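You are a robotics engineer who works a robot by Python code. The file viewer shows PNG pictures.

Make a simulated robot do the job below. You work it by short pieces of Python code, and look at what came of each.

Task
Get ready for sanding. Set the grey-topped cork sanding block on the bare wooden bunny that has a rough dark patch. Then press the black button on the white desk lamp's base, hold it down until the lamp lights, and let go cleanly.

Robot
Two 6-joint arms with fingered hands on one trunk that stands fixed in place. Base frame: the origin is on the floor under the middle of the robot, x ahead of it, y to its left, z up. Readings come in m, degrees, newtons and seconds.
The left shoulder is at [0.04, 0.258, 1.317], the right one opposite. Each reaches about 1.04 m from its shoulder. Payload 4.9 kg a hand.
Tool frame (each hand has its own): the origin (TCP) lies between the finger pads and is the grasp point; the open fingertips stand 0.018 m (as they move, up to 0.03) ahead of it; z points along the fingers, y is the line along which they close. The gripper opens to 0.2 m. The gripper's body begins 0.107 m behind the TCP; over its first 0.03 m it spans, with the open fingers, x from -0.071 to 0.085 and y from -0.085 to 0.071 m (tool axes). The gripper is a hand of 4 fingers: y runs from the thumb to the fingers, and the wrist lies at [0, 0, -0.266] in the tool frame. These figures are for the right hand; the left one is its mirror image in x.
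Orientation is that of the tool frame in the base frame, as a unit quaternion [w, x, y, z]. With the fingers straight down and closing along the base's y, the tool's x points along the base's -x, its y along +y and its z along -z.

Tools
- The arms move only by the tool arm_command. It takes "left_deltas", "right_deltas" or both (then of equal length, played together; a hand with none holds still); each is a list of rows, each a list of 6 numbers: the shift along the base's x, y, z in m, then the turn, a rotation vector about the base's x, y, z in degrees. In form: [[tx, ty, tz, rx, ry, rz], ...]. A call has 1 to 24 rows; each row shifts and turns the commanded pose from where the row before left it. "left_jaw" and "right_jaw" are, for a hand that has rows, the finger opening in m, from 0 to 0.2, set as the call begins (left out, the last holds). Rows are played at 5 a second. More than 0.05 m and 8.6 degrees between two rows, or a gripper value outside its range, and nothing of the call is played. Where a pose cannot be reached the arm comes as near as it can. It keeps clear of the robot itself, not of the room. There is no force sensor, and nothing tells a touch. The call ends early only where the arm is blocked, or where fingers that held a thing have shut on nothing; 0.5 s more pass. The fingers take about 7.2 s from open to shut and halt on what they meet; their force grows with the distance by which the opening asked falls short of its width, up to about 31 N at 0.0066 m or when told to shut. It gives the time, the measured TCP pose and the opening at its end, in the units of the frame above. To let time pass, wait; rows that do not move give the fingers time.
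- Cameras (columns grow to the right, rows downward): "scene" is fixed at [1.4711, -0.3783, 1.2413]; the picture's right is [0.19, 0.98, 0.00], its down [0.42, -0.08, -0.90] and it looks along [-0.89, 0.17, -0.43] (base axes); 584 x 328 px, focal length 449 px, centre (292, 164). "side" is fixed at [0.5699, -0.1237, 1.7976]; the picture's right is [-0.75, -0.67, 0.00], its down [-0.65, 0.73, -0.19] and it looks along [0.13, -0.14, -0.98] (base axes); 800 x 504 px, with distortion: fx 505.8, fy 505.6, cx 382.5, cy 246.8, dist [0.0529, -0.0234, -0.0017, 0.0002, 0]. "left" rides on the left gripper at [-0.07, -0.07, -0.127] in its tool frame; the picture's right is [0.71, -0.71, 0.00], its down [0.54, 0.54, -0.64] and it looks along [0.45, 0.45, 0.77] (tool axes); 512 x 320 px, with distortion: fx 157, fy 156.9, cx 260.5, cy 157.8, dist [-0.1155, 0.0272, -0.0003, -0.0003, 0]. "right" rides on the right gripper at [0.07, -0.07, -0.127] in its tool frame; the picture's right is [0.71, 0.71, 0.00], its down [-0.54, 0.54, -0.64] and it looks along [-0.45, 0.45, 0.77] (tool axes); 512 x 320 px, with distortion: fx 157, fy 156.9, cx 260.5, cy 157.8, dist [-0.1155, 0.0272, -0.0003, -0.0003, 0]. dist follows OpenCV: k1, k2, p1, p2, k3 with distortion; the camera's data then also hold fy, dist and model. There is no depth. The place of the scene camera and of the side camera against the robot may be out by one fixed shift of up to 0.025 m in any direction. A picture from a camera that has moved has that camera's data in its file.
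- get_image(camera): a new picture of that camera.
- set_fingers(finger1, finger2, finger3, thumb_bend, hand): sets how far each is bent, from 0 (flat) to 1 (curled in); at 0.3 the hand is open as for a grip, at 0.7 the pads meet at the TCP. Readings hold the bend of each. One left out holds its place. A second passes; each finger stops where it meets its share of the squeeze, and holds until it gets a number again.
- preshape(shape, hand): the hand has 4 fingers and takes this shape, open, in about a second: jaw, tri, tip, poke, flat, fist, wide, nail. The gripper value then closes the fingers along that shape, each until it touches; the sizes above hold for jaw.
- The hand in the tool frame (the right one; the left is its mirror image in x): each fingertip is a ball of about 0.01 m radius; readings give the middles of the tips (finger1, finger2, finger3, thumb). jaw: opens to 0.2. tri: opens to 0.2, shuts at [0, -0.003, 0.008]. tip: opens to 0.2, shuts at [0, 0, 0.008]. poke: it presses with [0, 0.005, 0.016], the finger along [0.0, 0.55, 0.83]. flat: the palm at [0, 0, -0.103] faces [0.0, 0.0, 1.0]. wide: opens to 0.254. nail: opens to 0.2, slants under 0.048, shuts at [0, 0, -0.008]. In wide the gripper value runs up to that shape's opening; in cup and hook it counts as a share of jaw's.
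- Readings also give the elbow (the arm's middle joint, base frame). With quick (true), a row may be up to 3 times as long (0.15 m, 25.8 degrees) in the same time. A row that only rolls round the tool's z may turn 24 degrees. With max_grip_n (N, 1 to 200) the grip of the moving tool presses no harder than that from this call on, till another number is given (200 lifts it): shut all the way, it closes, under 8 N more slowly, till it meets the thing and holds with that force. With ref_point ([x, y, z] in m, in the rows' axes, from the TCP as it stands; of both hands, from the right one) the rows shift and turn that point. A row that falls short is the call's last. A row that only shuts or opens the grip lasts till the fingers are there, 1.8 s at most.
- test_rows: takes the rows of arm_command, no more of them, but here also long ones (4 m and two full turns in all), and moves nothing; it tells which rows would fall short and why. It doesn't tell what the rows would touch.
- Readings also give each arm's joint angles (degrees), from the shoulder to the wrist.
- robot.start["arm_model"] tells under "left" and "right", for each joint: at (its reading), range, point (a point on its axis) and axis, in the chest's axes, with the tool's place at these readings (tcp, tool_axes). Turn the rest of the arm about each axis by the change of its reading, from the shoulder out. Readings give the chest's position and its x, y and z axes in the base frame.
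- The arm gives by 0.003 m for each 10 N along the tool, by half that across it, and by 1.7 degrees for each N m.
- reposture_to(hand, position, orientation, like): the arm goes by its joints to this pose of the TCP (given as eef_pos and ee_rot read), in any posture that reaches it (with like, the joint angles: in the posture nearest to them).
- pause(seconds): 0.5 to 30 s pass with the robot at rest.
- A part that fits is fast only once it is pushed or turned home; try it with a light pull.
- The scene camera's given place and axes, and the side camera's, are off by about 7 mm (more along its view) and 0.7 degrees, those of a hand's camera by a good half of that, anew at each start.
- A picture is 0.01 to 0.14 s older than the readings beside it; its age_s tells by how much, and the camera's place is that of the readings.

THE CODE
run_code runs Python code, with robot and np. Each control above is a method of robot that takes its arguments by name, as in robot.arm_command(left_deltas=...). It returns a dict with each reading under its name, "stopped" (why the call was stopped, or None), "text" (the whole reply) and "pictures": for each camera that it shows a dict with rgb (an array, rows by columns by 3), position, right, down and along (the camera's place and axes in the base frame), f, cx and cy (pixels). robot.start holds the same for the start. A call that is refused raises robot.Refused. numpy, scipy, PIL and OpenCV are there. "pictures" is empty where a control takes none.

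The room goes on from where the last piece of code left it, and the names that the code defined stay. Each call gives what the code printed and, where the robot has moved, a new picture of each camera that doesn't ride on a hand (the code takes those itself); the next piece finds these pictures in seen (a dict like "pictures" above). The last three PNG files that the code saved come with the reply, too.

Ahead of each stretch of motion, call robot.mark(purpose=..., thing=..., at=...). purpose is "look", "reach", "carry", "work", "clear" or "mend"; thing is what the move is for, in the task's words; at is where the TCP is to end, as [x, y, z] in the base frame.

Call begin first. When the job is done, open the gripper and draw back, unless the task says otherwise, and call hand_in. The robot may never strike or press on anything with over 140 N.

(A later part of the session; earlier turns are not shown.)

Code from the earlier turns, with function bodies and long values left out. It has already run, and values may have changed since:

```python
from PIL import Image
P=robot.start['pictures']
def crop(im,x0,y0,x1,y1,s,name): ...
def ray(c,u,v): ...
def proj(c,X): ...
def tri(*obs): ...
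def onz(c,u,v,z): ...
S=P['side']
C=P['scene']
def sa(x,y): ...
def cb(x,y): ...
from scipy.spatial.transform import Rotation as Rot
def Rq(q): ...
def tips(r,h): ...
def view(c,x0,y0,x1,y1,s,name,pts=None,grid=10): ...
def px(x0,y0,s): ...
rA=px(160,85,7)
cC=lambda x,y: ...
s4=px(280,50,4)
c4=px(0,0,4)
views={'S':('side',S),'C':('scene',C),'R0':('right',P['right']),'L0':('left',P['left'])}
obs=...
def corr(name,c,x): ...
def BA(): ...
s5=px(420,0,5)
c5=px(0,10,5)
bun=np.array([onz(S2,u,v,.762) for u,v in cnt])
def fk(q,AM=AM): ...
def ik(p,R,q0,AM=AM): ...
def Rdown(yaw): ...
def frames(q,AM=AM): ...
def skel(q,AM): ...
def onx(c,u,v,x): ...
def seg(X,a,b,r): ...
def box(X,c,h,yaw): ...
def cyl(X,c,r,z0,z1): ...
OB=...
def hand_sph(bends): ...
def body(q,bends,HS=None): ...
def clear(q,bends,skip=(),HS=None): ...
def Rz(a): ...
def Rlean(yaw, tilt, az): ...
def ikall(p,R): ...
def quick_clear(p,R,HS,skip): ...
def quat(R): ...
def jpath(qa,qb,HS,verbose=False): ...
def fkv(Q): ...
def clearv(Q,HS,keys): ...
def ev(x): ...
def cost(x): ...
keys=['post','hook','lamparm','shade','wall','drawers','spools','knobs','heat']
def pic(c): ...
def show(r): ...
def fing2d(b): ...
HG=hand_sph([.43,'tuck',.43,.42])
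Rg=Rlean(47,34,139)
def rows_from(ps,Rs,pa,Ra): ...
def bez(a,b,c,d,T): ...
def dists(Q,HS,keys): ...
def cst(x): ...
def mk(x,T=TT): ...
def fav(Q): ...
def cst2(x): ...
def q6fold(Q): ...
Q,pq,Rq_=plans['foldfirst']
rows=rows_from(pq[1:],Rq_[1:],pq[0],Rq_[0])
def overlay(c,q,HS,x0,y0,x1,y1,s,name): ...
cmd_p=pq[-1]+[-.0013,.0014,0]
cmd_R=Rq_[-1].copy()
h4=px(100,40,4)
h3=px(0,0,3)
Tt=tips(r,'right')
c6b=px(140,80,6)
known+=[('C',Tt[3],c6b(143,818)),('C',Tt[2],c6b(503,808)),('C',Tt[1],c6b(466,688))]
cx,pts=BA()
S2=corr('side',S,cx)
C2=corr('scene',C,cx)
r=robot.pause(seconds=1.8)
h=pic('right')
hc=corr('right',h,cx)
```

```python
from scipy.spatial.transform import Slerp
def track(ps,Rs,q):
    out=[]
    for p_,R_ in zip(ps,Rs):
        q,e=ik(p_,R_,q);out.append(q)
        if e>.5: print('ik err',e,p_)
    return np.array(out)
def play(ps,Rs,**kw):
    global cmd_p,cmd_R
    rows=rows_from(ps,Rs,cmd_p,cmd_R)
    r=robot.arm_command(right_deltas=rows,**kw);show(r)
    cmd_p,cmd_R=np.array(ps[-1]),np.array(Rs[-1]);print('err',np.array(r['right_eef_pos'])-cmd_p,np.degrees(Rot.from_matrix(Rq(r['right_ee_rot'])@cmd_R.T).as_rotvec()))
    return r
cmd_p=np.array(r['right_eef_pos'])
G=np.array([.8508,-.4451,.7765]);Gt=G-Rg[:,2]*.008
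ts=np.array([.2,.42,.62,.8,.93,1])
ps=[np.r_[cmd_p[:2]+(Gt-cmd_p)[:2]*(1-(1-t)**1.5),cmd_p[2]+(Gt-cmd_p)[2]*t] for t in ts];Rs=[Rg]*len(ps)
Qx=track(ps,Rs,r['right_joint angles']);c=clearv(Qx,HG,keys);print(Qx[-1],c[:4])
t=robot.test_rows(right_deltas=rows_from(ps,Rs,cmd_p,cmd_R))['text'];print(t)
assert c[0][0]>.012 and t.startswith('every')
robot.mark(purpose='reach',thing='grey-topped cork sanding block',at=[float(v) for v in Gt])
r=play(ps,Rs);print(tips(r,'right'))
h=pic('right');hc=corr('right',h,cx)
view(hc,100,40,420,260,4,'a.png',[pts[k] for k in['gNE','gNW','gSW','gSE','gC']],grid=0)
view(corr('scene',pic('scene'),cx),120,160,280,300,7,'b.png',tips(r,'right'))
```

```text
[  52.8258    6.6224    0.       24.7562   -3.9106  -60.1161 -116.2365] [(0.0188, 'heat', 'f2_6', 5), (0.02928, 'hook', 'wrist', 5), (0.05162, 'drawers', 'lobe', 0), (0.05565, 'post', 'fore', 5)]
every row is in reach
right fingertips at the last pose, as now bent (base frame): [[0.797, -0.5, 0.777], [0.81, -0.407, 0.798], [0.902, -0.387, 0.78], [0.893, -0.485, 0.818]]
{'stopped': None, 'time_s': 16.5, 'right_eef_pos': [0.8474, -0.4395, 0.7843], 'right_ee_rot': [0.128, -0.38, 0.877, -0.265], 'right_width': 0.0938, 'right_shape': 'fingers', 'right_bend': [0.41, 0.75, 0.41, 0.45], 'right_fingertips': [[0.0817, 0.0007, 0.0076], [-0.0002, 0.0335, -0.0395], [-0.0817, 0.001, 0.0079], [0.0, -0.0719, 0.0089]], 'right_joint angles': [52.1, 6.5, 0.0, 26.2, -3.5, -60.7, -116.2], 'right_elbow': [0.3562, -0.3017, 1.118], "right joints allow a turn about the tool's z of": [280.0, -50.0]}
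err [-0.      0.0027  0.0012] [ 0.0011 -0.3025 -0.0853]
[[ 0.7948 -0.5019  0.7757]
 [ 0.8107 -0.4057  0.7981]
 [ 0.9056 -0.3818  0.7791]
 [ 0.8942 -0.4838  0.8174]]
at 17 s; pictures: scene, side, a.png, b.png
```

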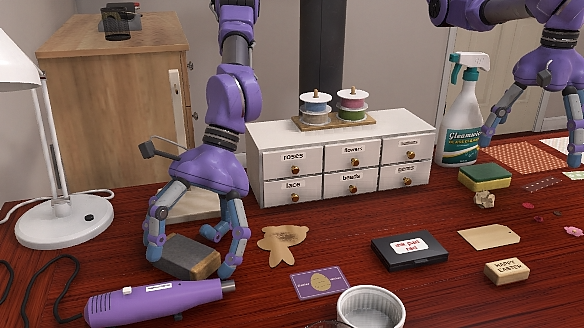

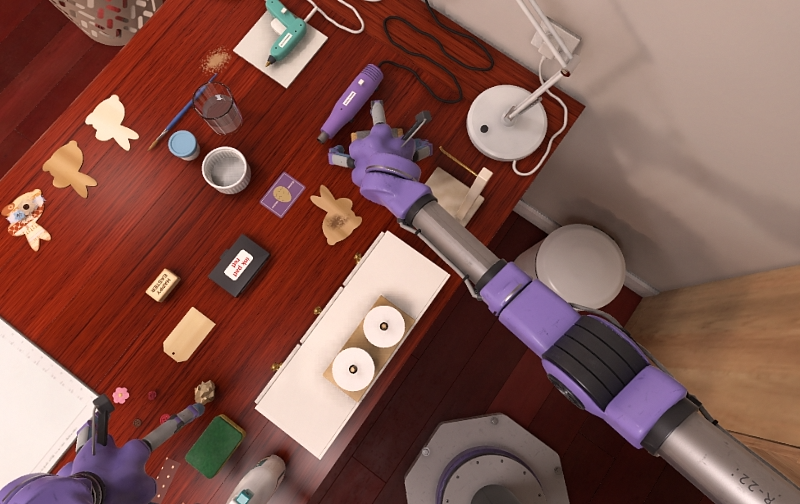

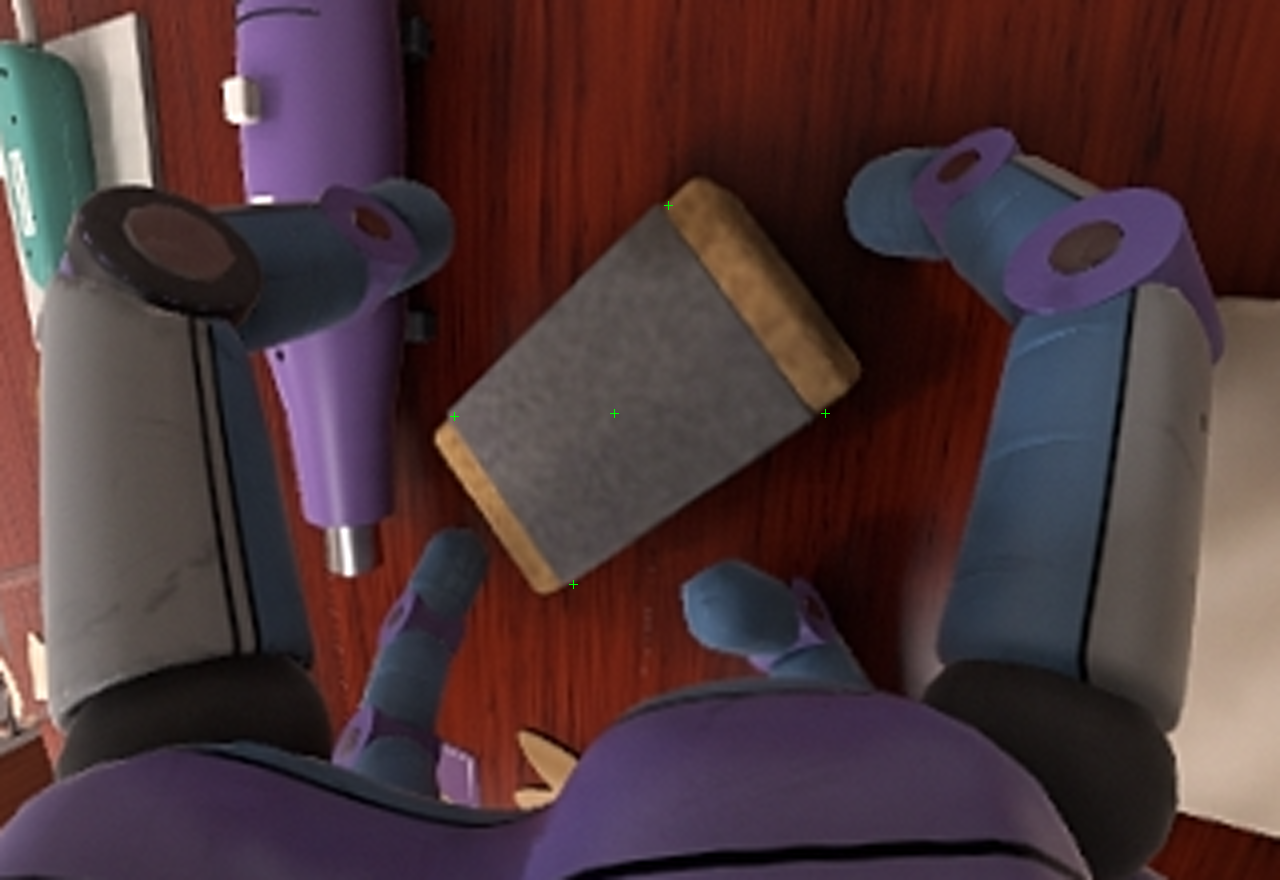

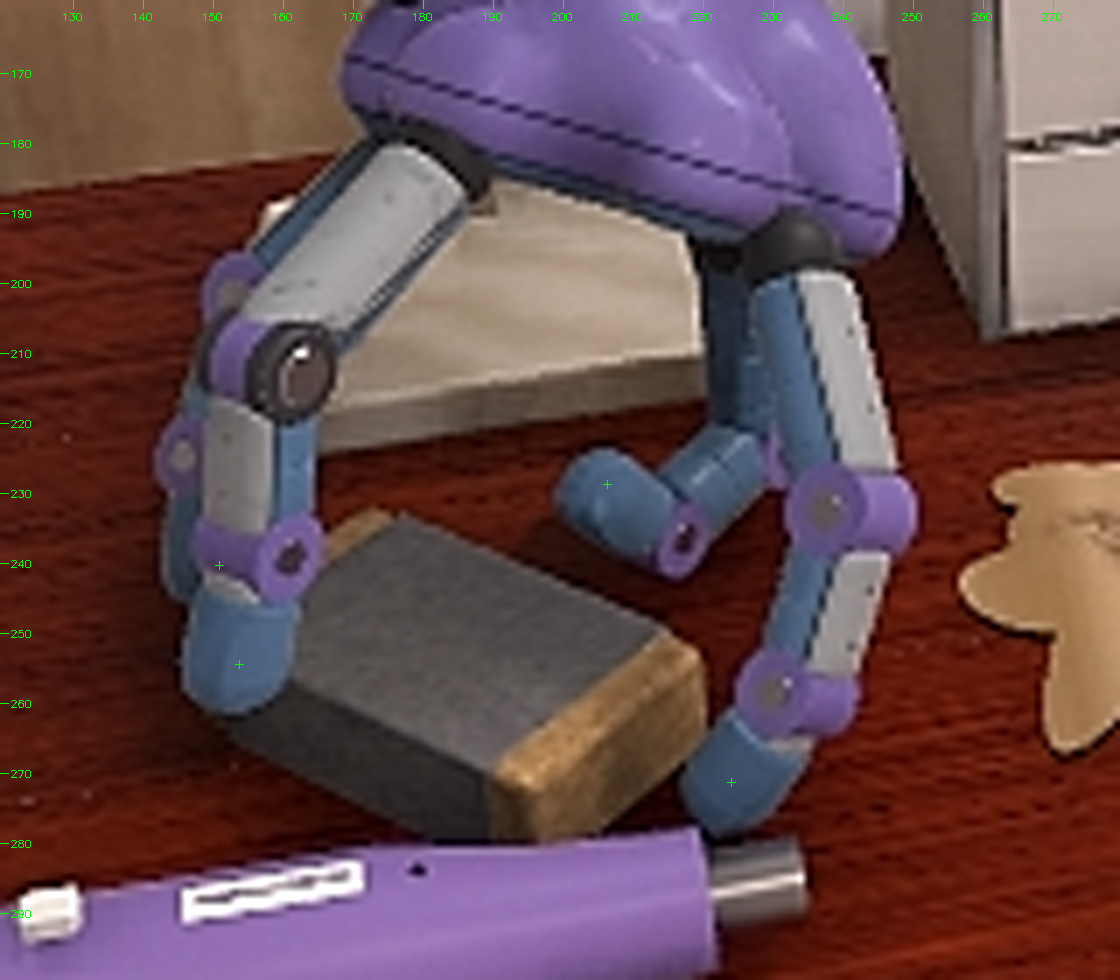

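```python
H3=h;r3=r
r=robot.set_fingers(finger1=.55,finger3=.55,hand='right');show(r)
r=robot.pause(seconds=.6);show(r)
h=pic('right');hc=corr('right',h,cx)
view(hc,100,40,420,260,4,'a.png',[pts[k] for k in['gNE','gNW','gSW','gSE','gC']],grid=0)
view(corr('scene',pic('scene'),cx),120,160,280,300,7,'b.png',tips(r,'right'))
```

```text
{'stopped': None, 'time_s': 17.4, 'right_eef_pos': [0.8471, -0.4393, 0.7848], 'right_ee_rot': [0.129, -0.381, 0.877, -0.264], 'right_width': 0.0797, 'right_shape': 'fingers', 'right_bend': [0.49, 0.75, 0.49, 0.45], 'right_fingertips': [[0.0629, 0.0006, 0.0098], [-0.0002, 0.0335, -0.0395], [-0.0632, 0.0002, 0.0102], [0.0, -0.0719, 0.0089]], 'right_joint angles': [52.0, 6.5, 0.0, 26.6, -3.4, -61.0, -116.2], 'right_elbow': [0.3492, -0.2981, 1.1141]}
{'stopped': None, 'time_s': 18.0, 'right_eef_pos': [0.8454, -0.4398, 0.786], 'right_ee_rot': [0.129, -0.381, 0.877, -0.264], 'right_width': 0.0797, 'right_shape': 'fingers', 'right_bend': [0.49, 0.75, 0.49, 0.45], 'right_fingertips': [[0.0629, 0.0006, 0.0098], [-0.0002, 0.0335, -0.0395], [-0.0632, 0.0002, 0.0102], [0.0, -0.0719, 0.0089]], 'right_joint angles': [51.9, 6.5, 0.0, 26.7, -3.3, -61.0, -116.2], 'right_elbow': [0.3492, -0.2981, 1.1141]}
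at 18 s; pictures: scene, side, a.png, b.png
```

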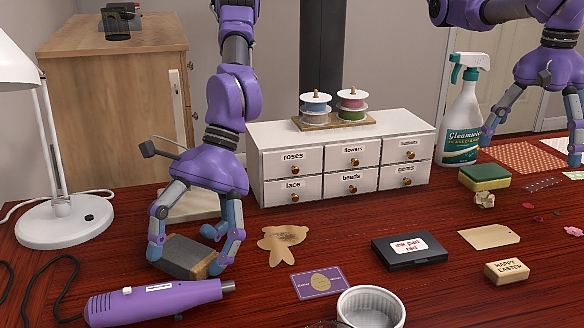

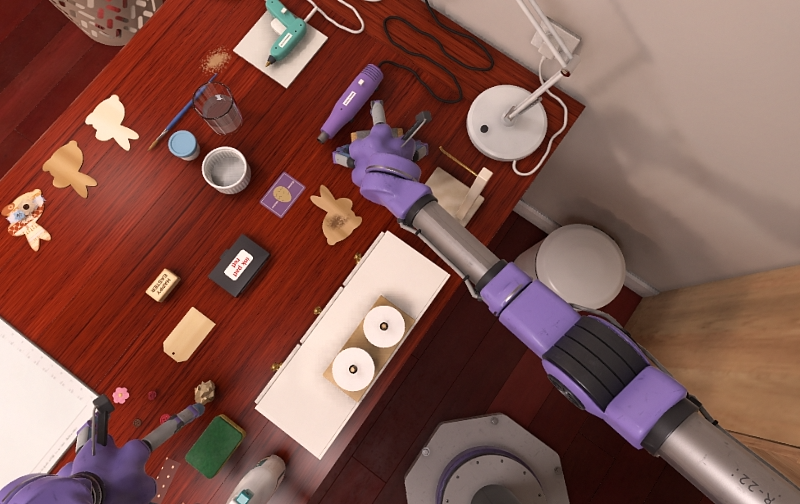

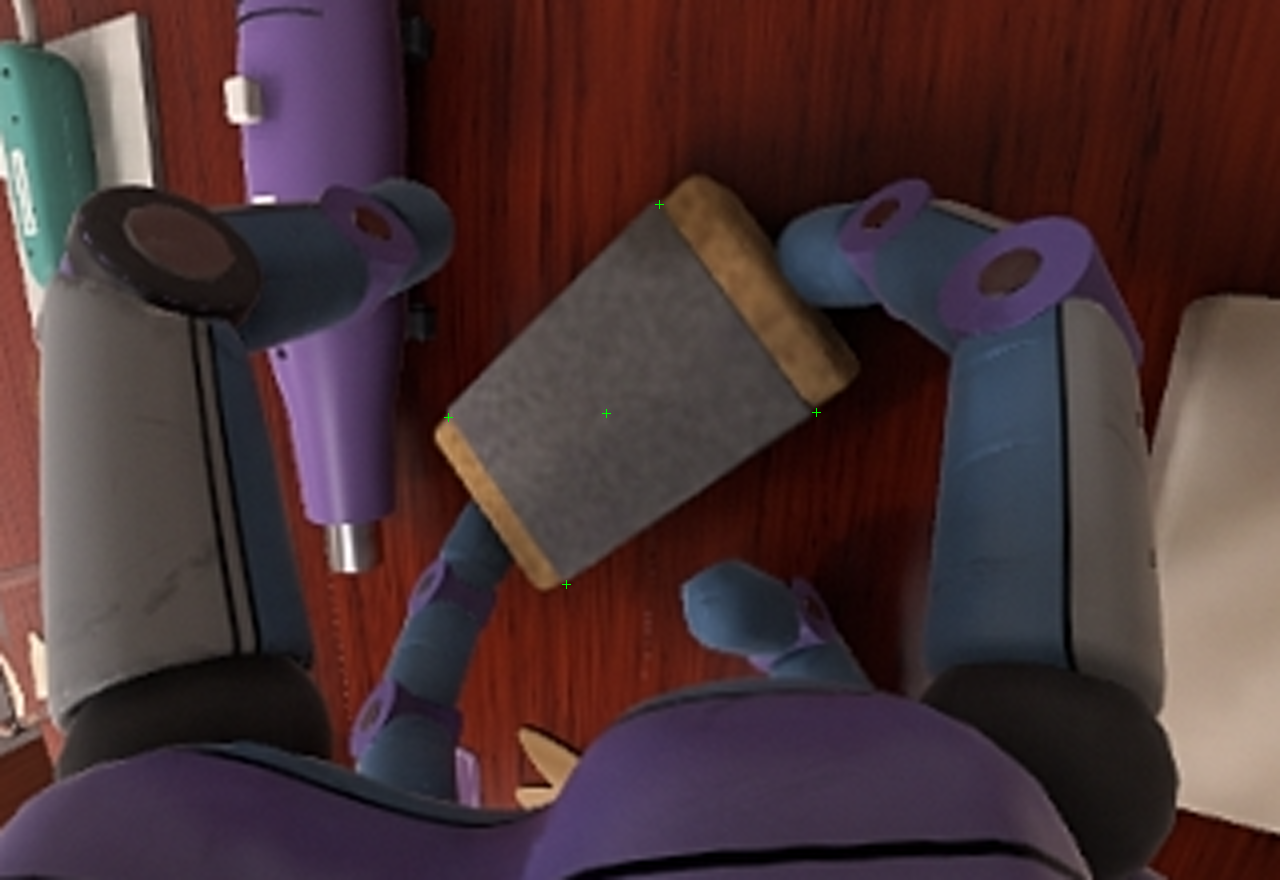

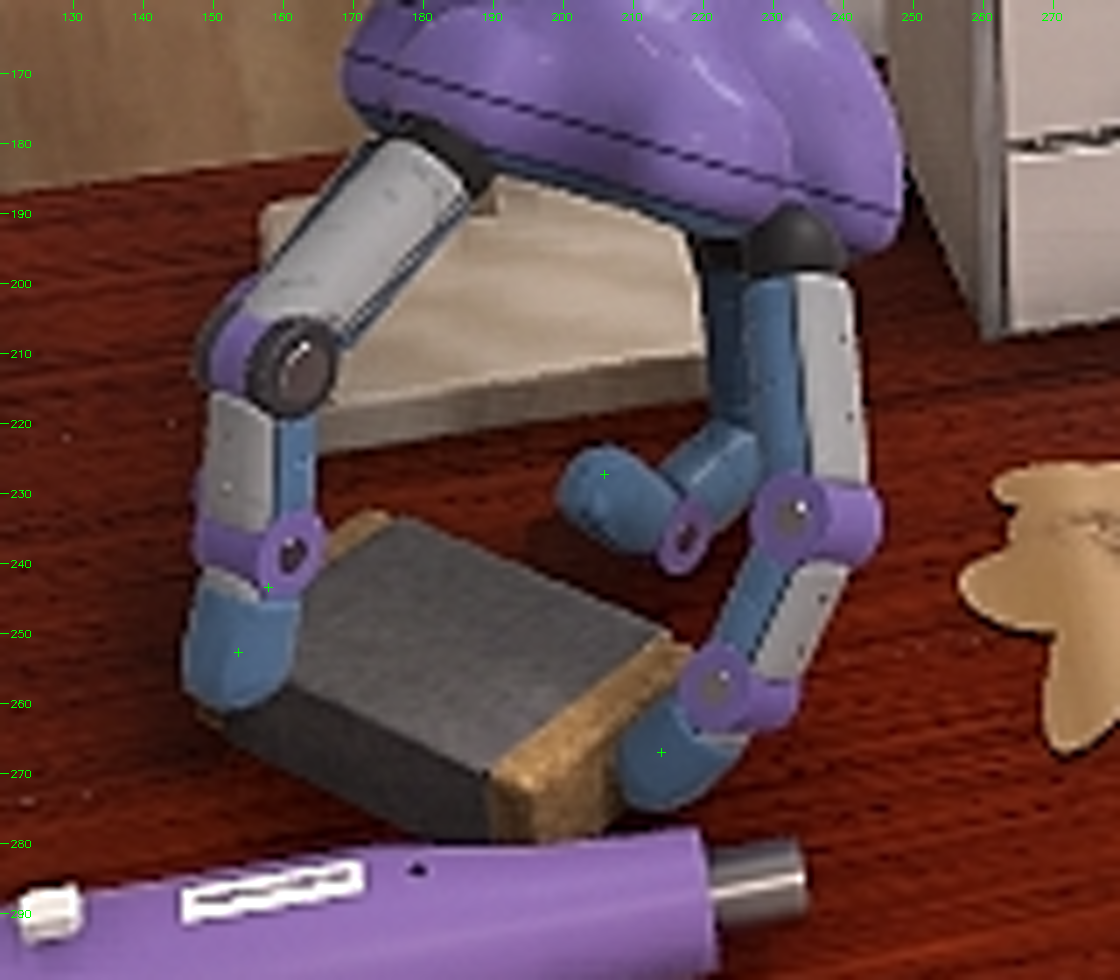

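```python
H4=h
cmd_p=np.array([.8466,-.4400,.7847]);Pp=cmd_p.copy();rel=np.array([.8508,-.4451,0])-[Pp[0],Pp[1],0]
HH=hand_sph([.49,'tuck',.49,.45])
def carry(dy,Bc,bul,n=14):
    Pe=np.r_[Bc,Pp[2]+.003]-Rz(dy)@rel
    t=np.linspace(0,1,n+1)[1:,None]
    ps=bez(Pp,Pp+[bul,.02,.06],Pe+[bul,-.01,.06],Pe,t);u=3*t**2-2*t**3
    return ps,[Rz(dy*float(a[0]))@Rg for a in u]
for dy in [-10,-13,-15]:
  for bul in [0,.008]:
    ps,Rs=carry(dy,[.8205,-.275],bul);Qx=track(ps,Rs,r['right_joint angles']);print(dy,bul,Qx[:,3].min().round(1),clearv(Qx,HH,keys)[:4],clearv(Qx[-1:],HG,keys)[:1])
```

```text
-10 0 31.5 [(0.00816, 'knobs', 'lobe', 13), (0.0126, 'spools', 'fore', 13), (0.01299, 'drawers', 'lobe', 13), (0.03025, 'heat', 'f2_6', 0)] [(0.00816, 'knobs', 'lobe', 0)]
-10 0.008 30.3 [(0.00816, 'knobs', 'lobe', 13), (0.0126, 'spools', 'fore', 13), (0.01299, 'drawers', 'lobe', 13), (0.0287, 'heat', 'f2_6', 0)] [(0.00816, 'knobs', 'lobe', 0)]
-13 0 28.3 [(0.00849, 'knobs', 'lobe', 13), (0.01527, 'drawers', 'lobe', 13), (0.01877, 'spools', 'fore', 13), (0.03021, 'heat', 'f2_6', 0)] [(0.00849, 'knobs', 'lobe', 0)]
-13 0.008 28.3 [(0.00849, 'knobs', 'lobe', 13), (0.01527, 'drawers', 'lobe', 13), (0.01877, 'spools', 'fore', 13), (0.02866, 'heat', 'f2_6', 0)] [(0.00849, 'knobs', 'lobe', 0)]
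-15 0 23.5 [(0.00907, 'knobs', 'lobe', 13), (0.01691, 'drawers', 'lobe', 13), (0.02387, 'spools', 'fore', 13), (0.03018, 'heat', 'f2_6', 0)] [(0.00907, 'knobs', 'lobe', 0)]
-15 0.008 23.5 [(0.00907, 'knobs', 'lobe', 13), (0.01691, 'drawers', 'lobe', 13), (0.02387, 'spools', 'fore', 13), (0.02864, 'heat', 'f2_6', 0)] [(0.00907, 'knobs', 'lobe', 0)]
at 18 s; pictures: none, as the robot has not moved
```

```python
kn,e=tri((S2,*s4(307,826)),(C2,*c4(1183,681)));print('knob',kn,e)
OB['knobs']=lambda X:np.min([seg(X,[x,y,.795],[x,y,kn[2]],.009) for x,y in [(kn[0],kn[1]),(kn[0]-.011,-.107),(kn[0]-.023,.015)]],0)
ps,Rs=carry(-14,[.8215,-.2755],.008);Qx=track(ps,Rs,r['right_joint angles']);c=clearv(Qx[:-1],HH,keys);print(c[:4],clearv(Qx[-1:],HH,keys)[:3]);print(ps)
t=robot.test_rows(right_deltas=rows_from(ps,Rs,cmd_p,cmd_R))['text'];print(t)
assert c[0][0]>.01 and t.startswith('every')
Pe,Re=ps[-1].copy(),Rs[-1].copy()
robot.mark(purpose='carry',thing='grey-topped cork sanding block',at=[float(v) for v in Pe])
r=play(ps[:-1],Rs[:-1])
h=pic('right');hc=corr('right',h,cx)
view(hc,0,0,512,320,3,'a.png',bun[::8],grid=0)
view(corr('scene',pic('scene'),cx),220,60,400,290,6,'b.png',tips(r,'right'))
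view(corr('side',pic('side'),cx),260,150,440,360,6,'c.png',[kn])
```

```text
knob [ 0.7146 -0.2305  0.8482] [0.000424634311347716, 0.0004246343113477533]
[(0.02045, 'drawers', 'lobe', 12), (0.02627, 'knobs', 'lobe', 12), (0.02863, 'heat', 'f2_6', 0), (0.02975, 'spools', 'fore', 12)] [(0.01433, 'knobs', 'lobe', 0), (0.01702, 'drawers', 'lobe', 0), (0.02219, 'spools', 'fore', 0)]
[[ 0.8478 -0.434   0.7967]
 [ 0.848  -0.4248  0.8069]
 [ 0.8473 -0.413   0.8154]
 [ 0.846  -0.3992  0.822 ]
 [ 0.844  -0.3839  0.8269]
 [ 0.8415 -0.3677  0.83  ]
 [ 0.8386 -0.351   0.8312]
 [ 0.8355 -0.3345  0.8306]
 [ 0.8323 -0.3187  0.8282]
 [ 0.8291 -0.3042  0.8238]
 [ 0.826  -0.2915  0.8177]
 [ 0.8231 -0.2811  0.8096]
 [ 0.8207 -0.2736  0.7996]
 [ 0.8187 -0.2695  0.7877]]
every row is in reach
right fingertips at the last pose, as now bent (base frame): [[0.77, -0.309, 0.778], [0.791, -0.229, 0.801], [0.874, -0.241, 0.78], [0.853, -0.325, 0.821]]
{'stopped': None, 'time_s': 21.1, 'right_eef_pos': [0.8196, -0.2765, 0.7994], 'right_ee_rot': [0.095, -0.274, 0.916, -0.278], 'right_width': 0.0798, 'right_shape': 'fingers', 'right_bend': [0.49, 0.75, 0.49, 0.45], 'right_fingertips': [[0.0629, 0.0006, 0.0098], [-0.0002, 0.0335, -0.0395], [-0.0624, 0.0006, 0.0106], [0.0, -0.0719, 0.0089]], 'right_joint angles': [50.8, -8.1, 0.0, 30.7, -14.7, -79.8, -84.8], 'right_elbow': [0.3455, -0.2046, 1.1107], "right joints allow a turn about the tool's z of": [250.0, -80.0]}
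err [-0.0011 -0.0029 -0.0002] [-0.0625 -0.191   0.1392]
at 21 s; pictures: scene, side, a.png, b.png, c.png
```

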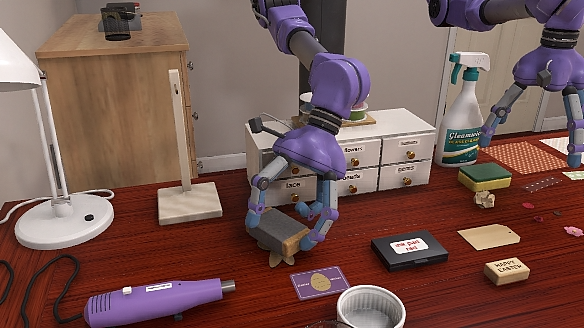

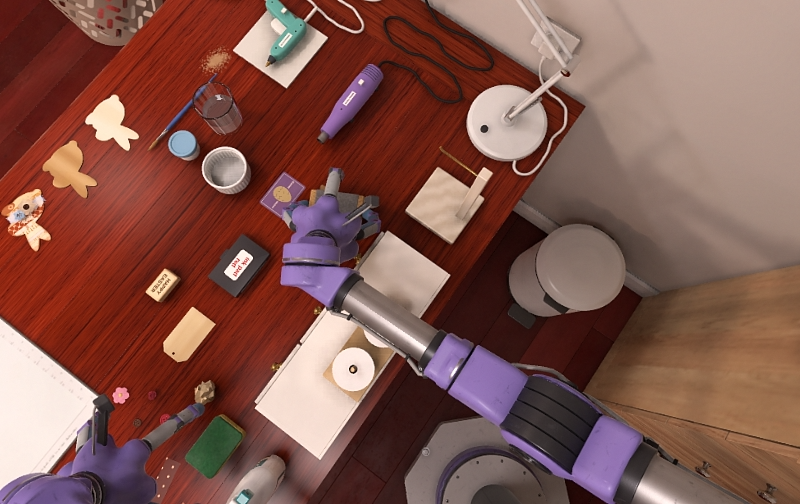

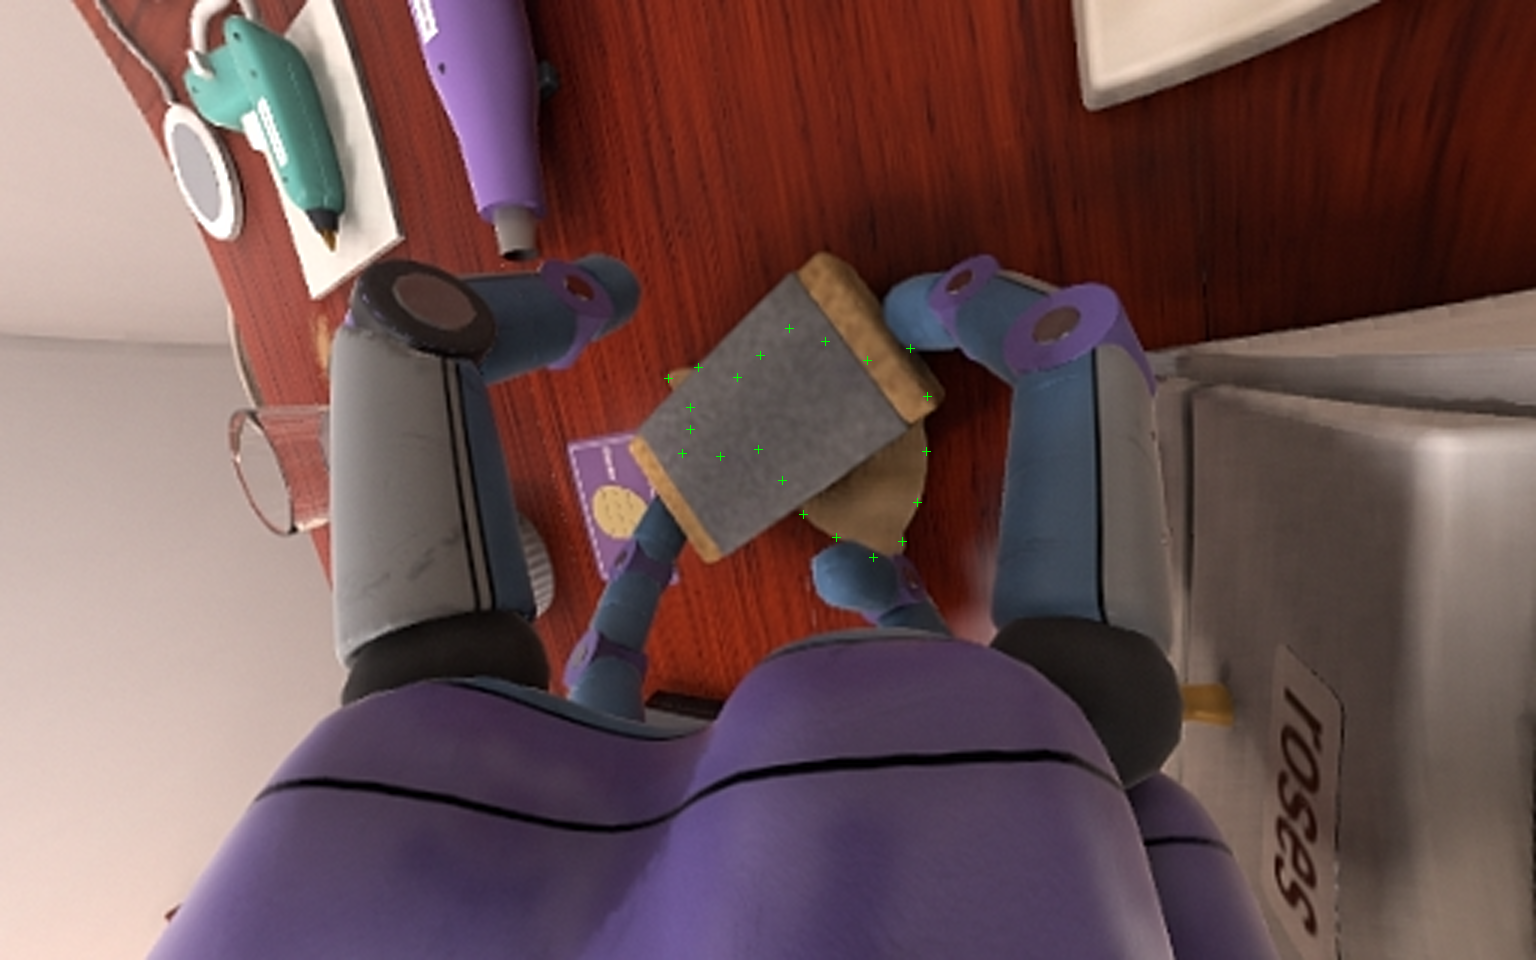

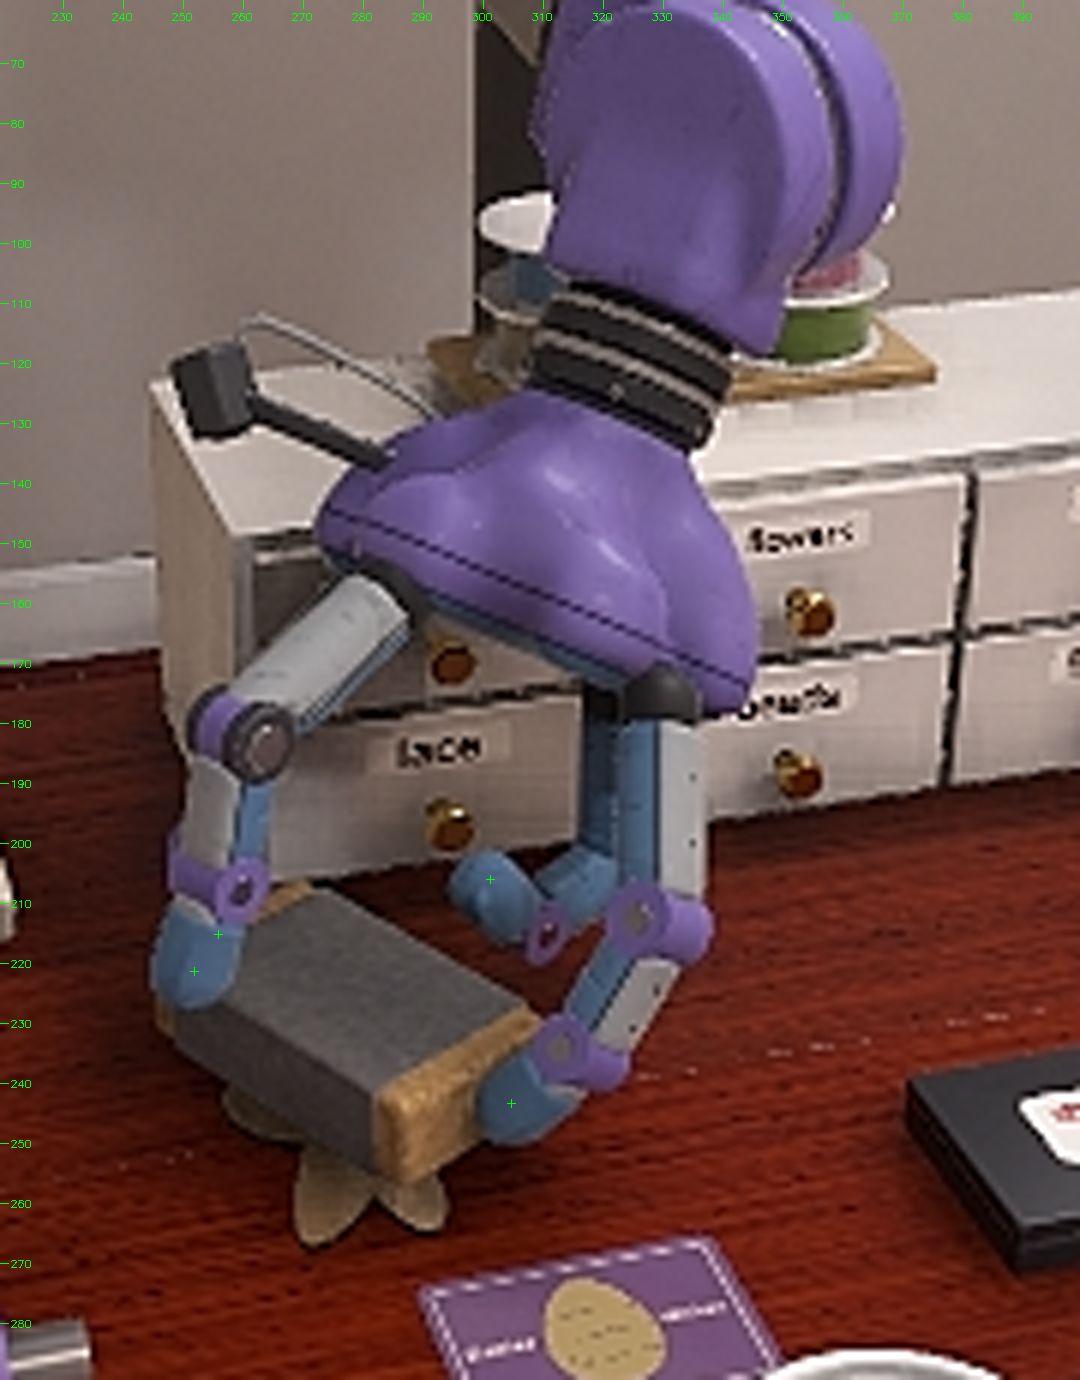

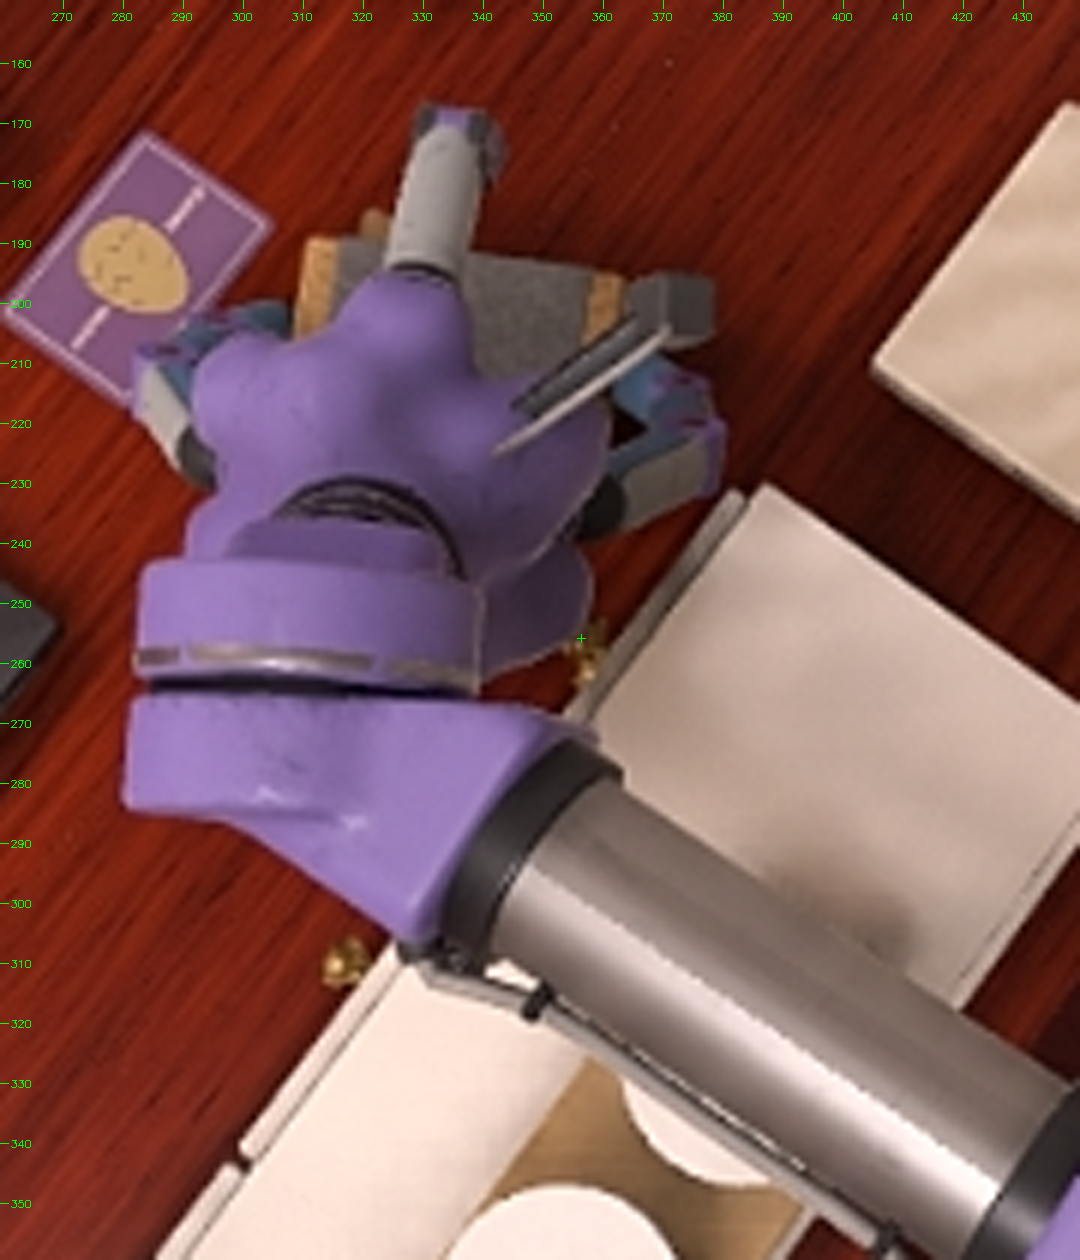

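```python
H5=h
b0=cmd_p.copy()
r=play([b0+[-.001,.004,-.005],b0+[-.0015,.0055,-.0095],b0+[-.0015,.0055,-.0125]],[Re]*3)
h=pic('right');hc=corr('right',h,cx)
Image.fromarray(np.hstack([view(H5,190,70,340,210,5,None),view(hc,190,70,340,210,5,None,bun[::8])])).save('a.png')
view(corr('scene',pic('scene'),cx),230,160,360,290,8,'b.png',tips(r,'right'))
```

```text
{'stopped': None, 'time_s': 21.9, 'right_eef_pos': [0.8196, -0.2694, 0.788], 'right_ee_rot': [0.096, -0.27, 0.917, -0.278], 'right_width': 0.0797, 'right_shape': 'fingers', 'right_bend': [0.49, 0.75, 0.49, 0.45], 'right_fingertips': [[0.0617, -0.0001, 0.01], [-0.0002, 0.0335, -0.0395], [-0.0621, -0.0001, 0.0102], [0.0, -0.0719, 0.0089]], 'right_joint angles': [52.9, -8.6, 0.0, 25.1, -16.9, -77.0, -82.4], 'right_elbow': [0.3544, -0.2034, 1.1195], "right joints allow a turn about the tool's z of": [250.0, -90.0]}
err [ 0.0004 -0.0013  0.0009] [ 0.0425 -0.4124 -0.0763]
at 22 s; pictures: scene, side, a.png, b.png
```

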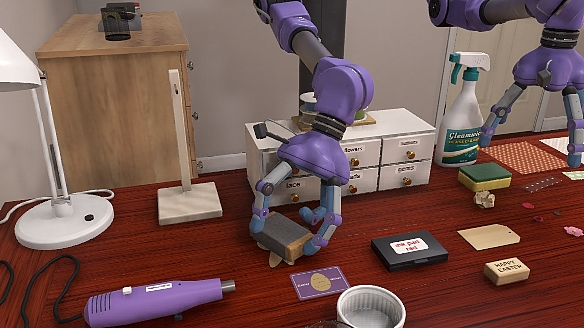

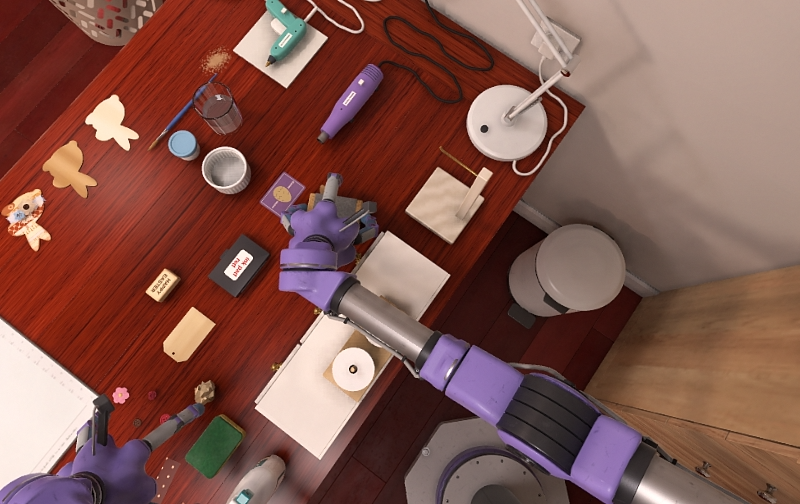

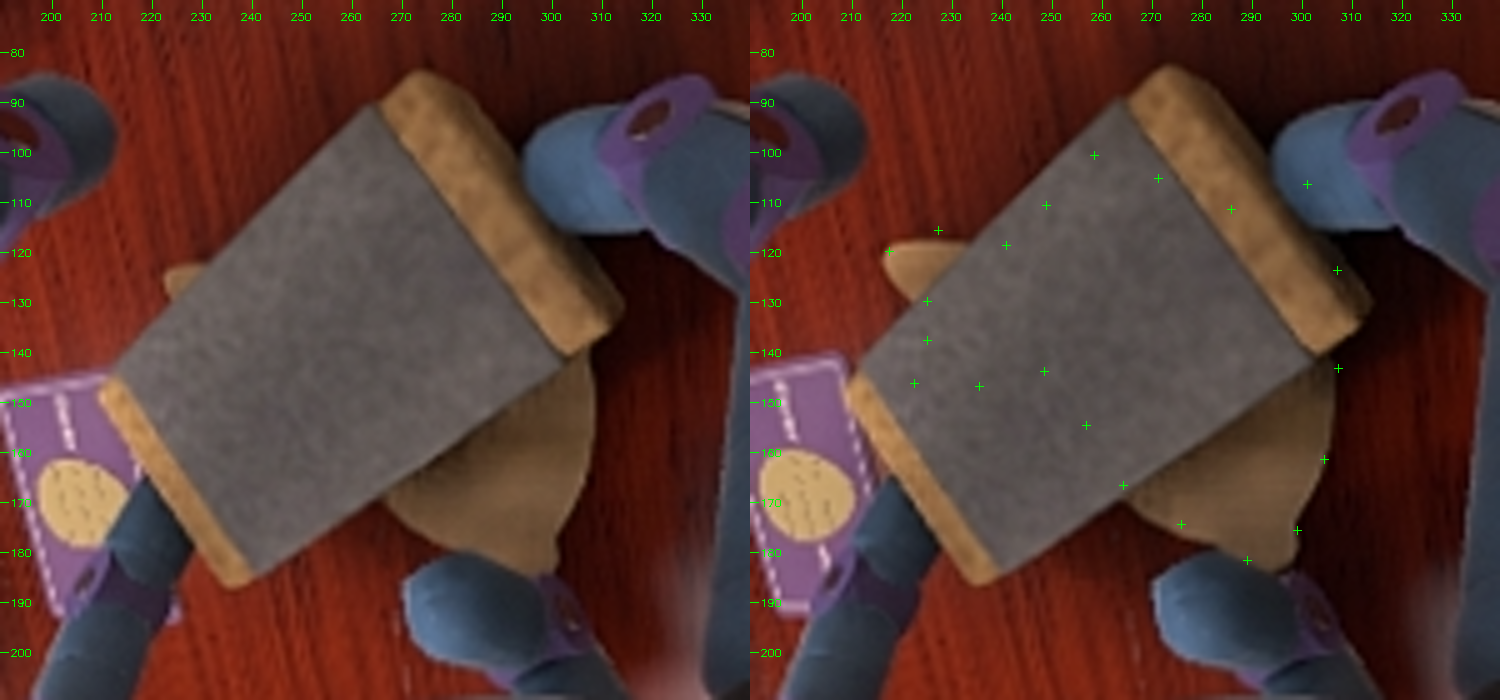

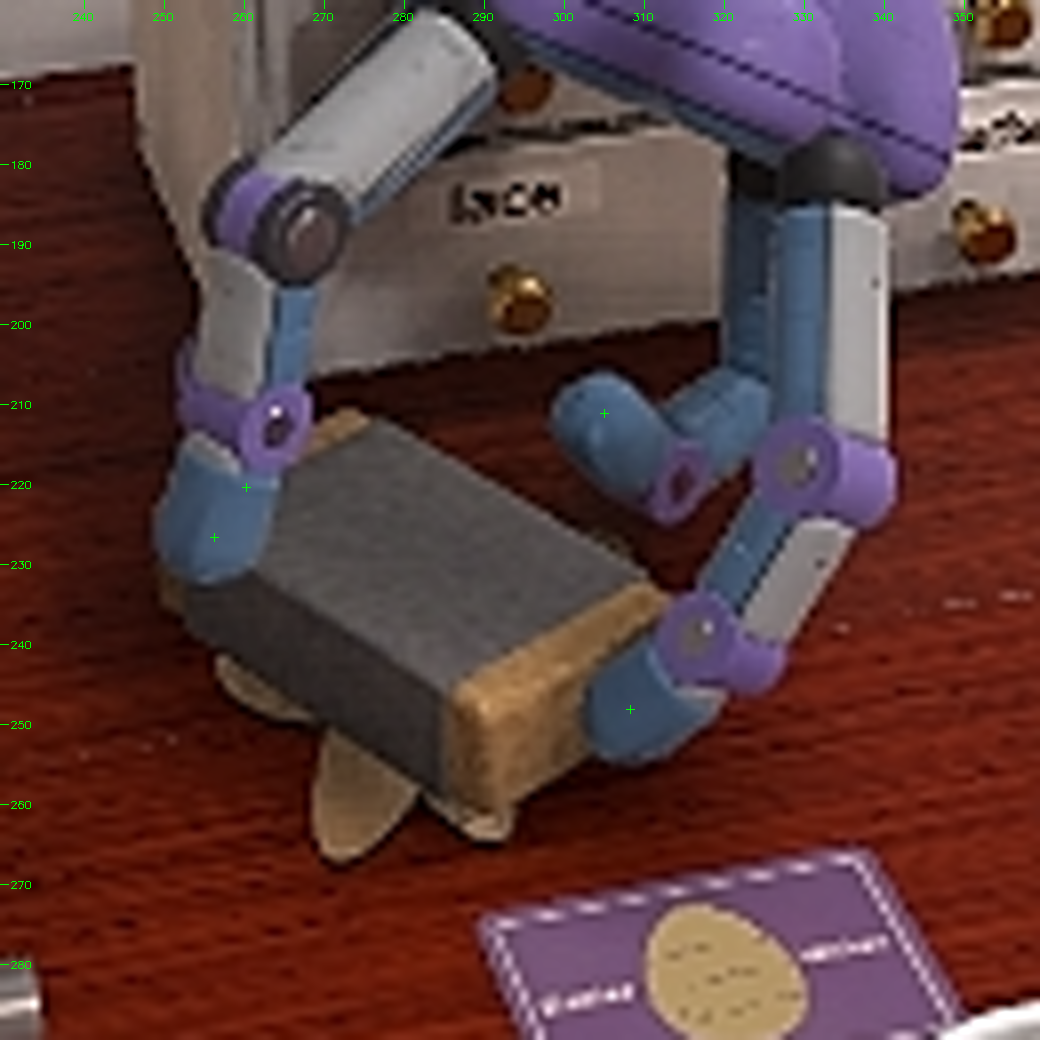

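```python
R2=corr('right',P['right'],cx)
def plane(c,a,b):
    o,d1=ray(c,*a);_,d2=ray(c,*b);n=np.cross(d1,d2);return n/np.linalg.norm(n),o
def line_at(pl,z):
    A=np.array([n[:2] for n,o in pl]);b=np.array([n@o-n[2]*z for n,o in pl]);x=np.linalg.lstsq(A,b,rcond=None)[0];return np.r_[x,z],np.abs(A@x-b).max()
rodA=[plane(C2,c5(219,352),c5(330,935)),plane(S2,s5(712,370),s5(452,583)),plane(R2,rA(320,398),rA(120,705))]
rodB=[plane(C2,c5(167,402),c5(278,940)),plane(R2,rA(280,390),rA(100,632))]
for z in [.82,.92,1.03]:print(line_at(rodA,z),line_at(rodB,z))
print('spring',tri((S2,*s5(603,494)),(C2,*c5(257,674))))
print(tri((S2,*s5(321,644)),(C2,*c5(446,1036))),pts['button'])
Image.fromarray(np.hstack([view(C2,79,207,99,227,25,None,[pts['button']],grid=2),view(S2,474,118,494,138,25,None,[pts['button']],grid=2),view(R2,210,134,230,154,25,None,[pts['button']],grid=2)])).save('a.png')
```

```text
(array([ 0.6769, -0.6606,  0.82  ]), np.float64(0.0003591070584617606)) (array([ 0.68  , -0.6781,  0.82  ]), np.float64(1.1102230246251565e-16))
(array([ 0.6577, -0.6623,  0.92  ]), np.float64(0.00016682408488744027)) (array([ 0.6612, -0.6803,  0.92  ]), np.float64(1.1102230246251565e-16))
(array([ 0.6366, -0.6641,  1.03  ]), np.float64(4.4687186043890215e-05)) (array([ 0.6405, -0.6826,  1.03  ]), np.float64(5.551115123125783e-17))
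spring (array([ 0.6477, -0.6742,  0.9083]), [8.146566304376526e-05, 8.146566304395295e-05])
(array([ 0.7055, -0.6203,  0.782 ]), [0.0001270304315497076, 0.000127030431549661]) [ 0.7053 -0.6204  0.7817]
at 22 s; pictures: a.png
```

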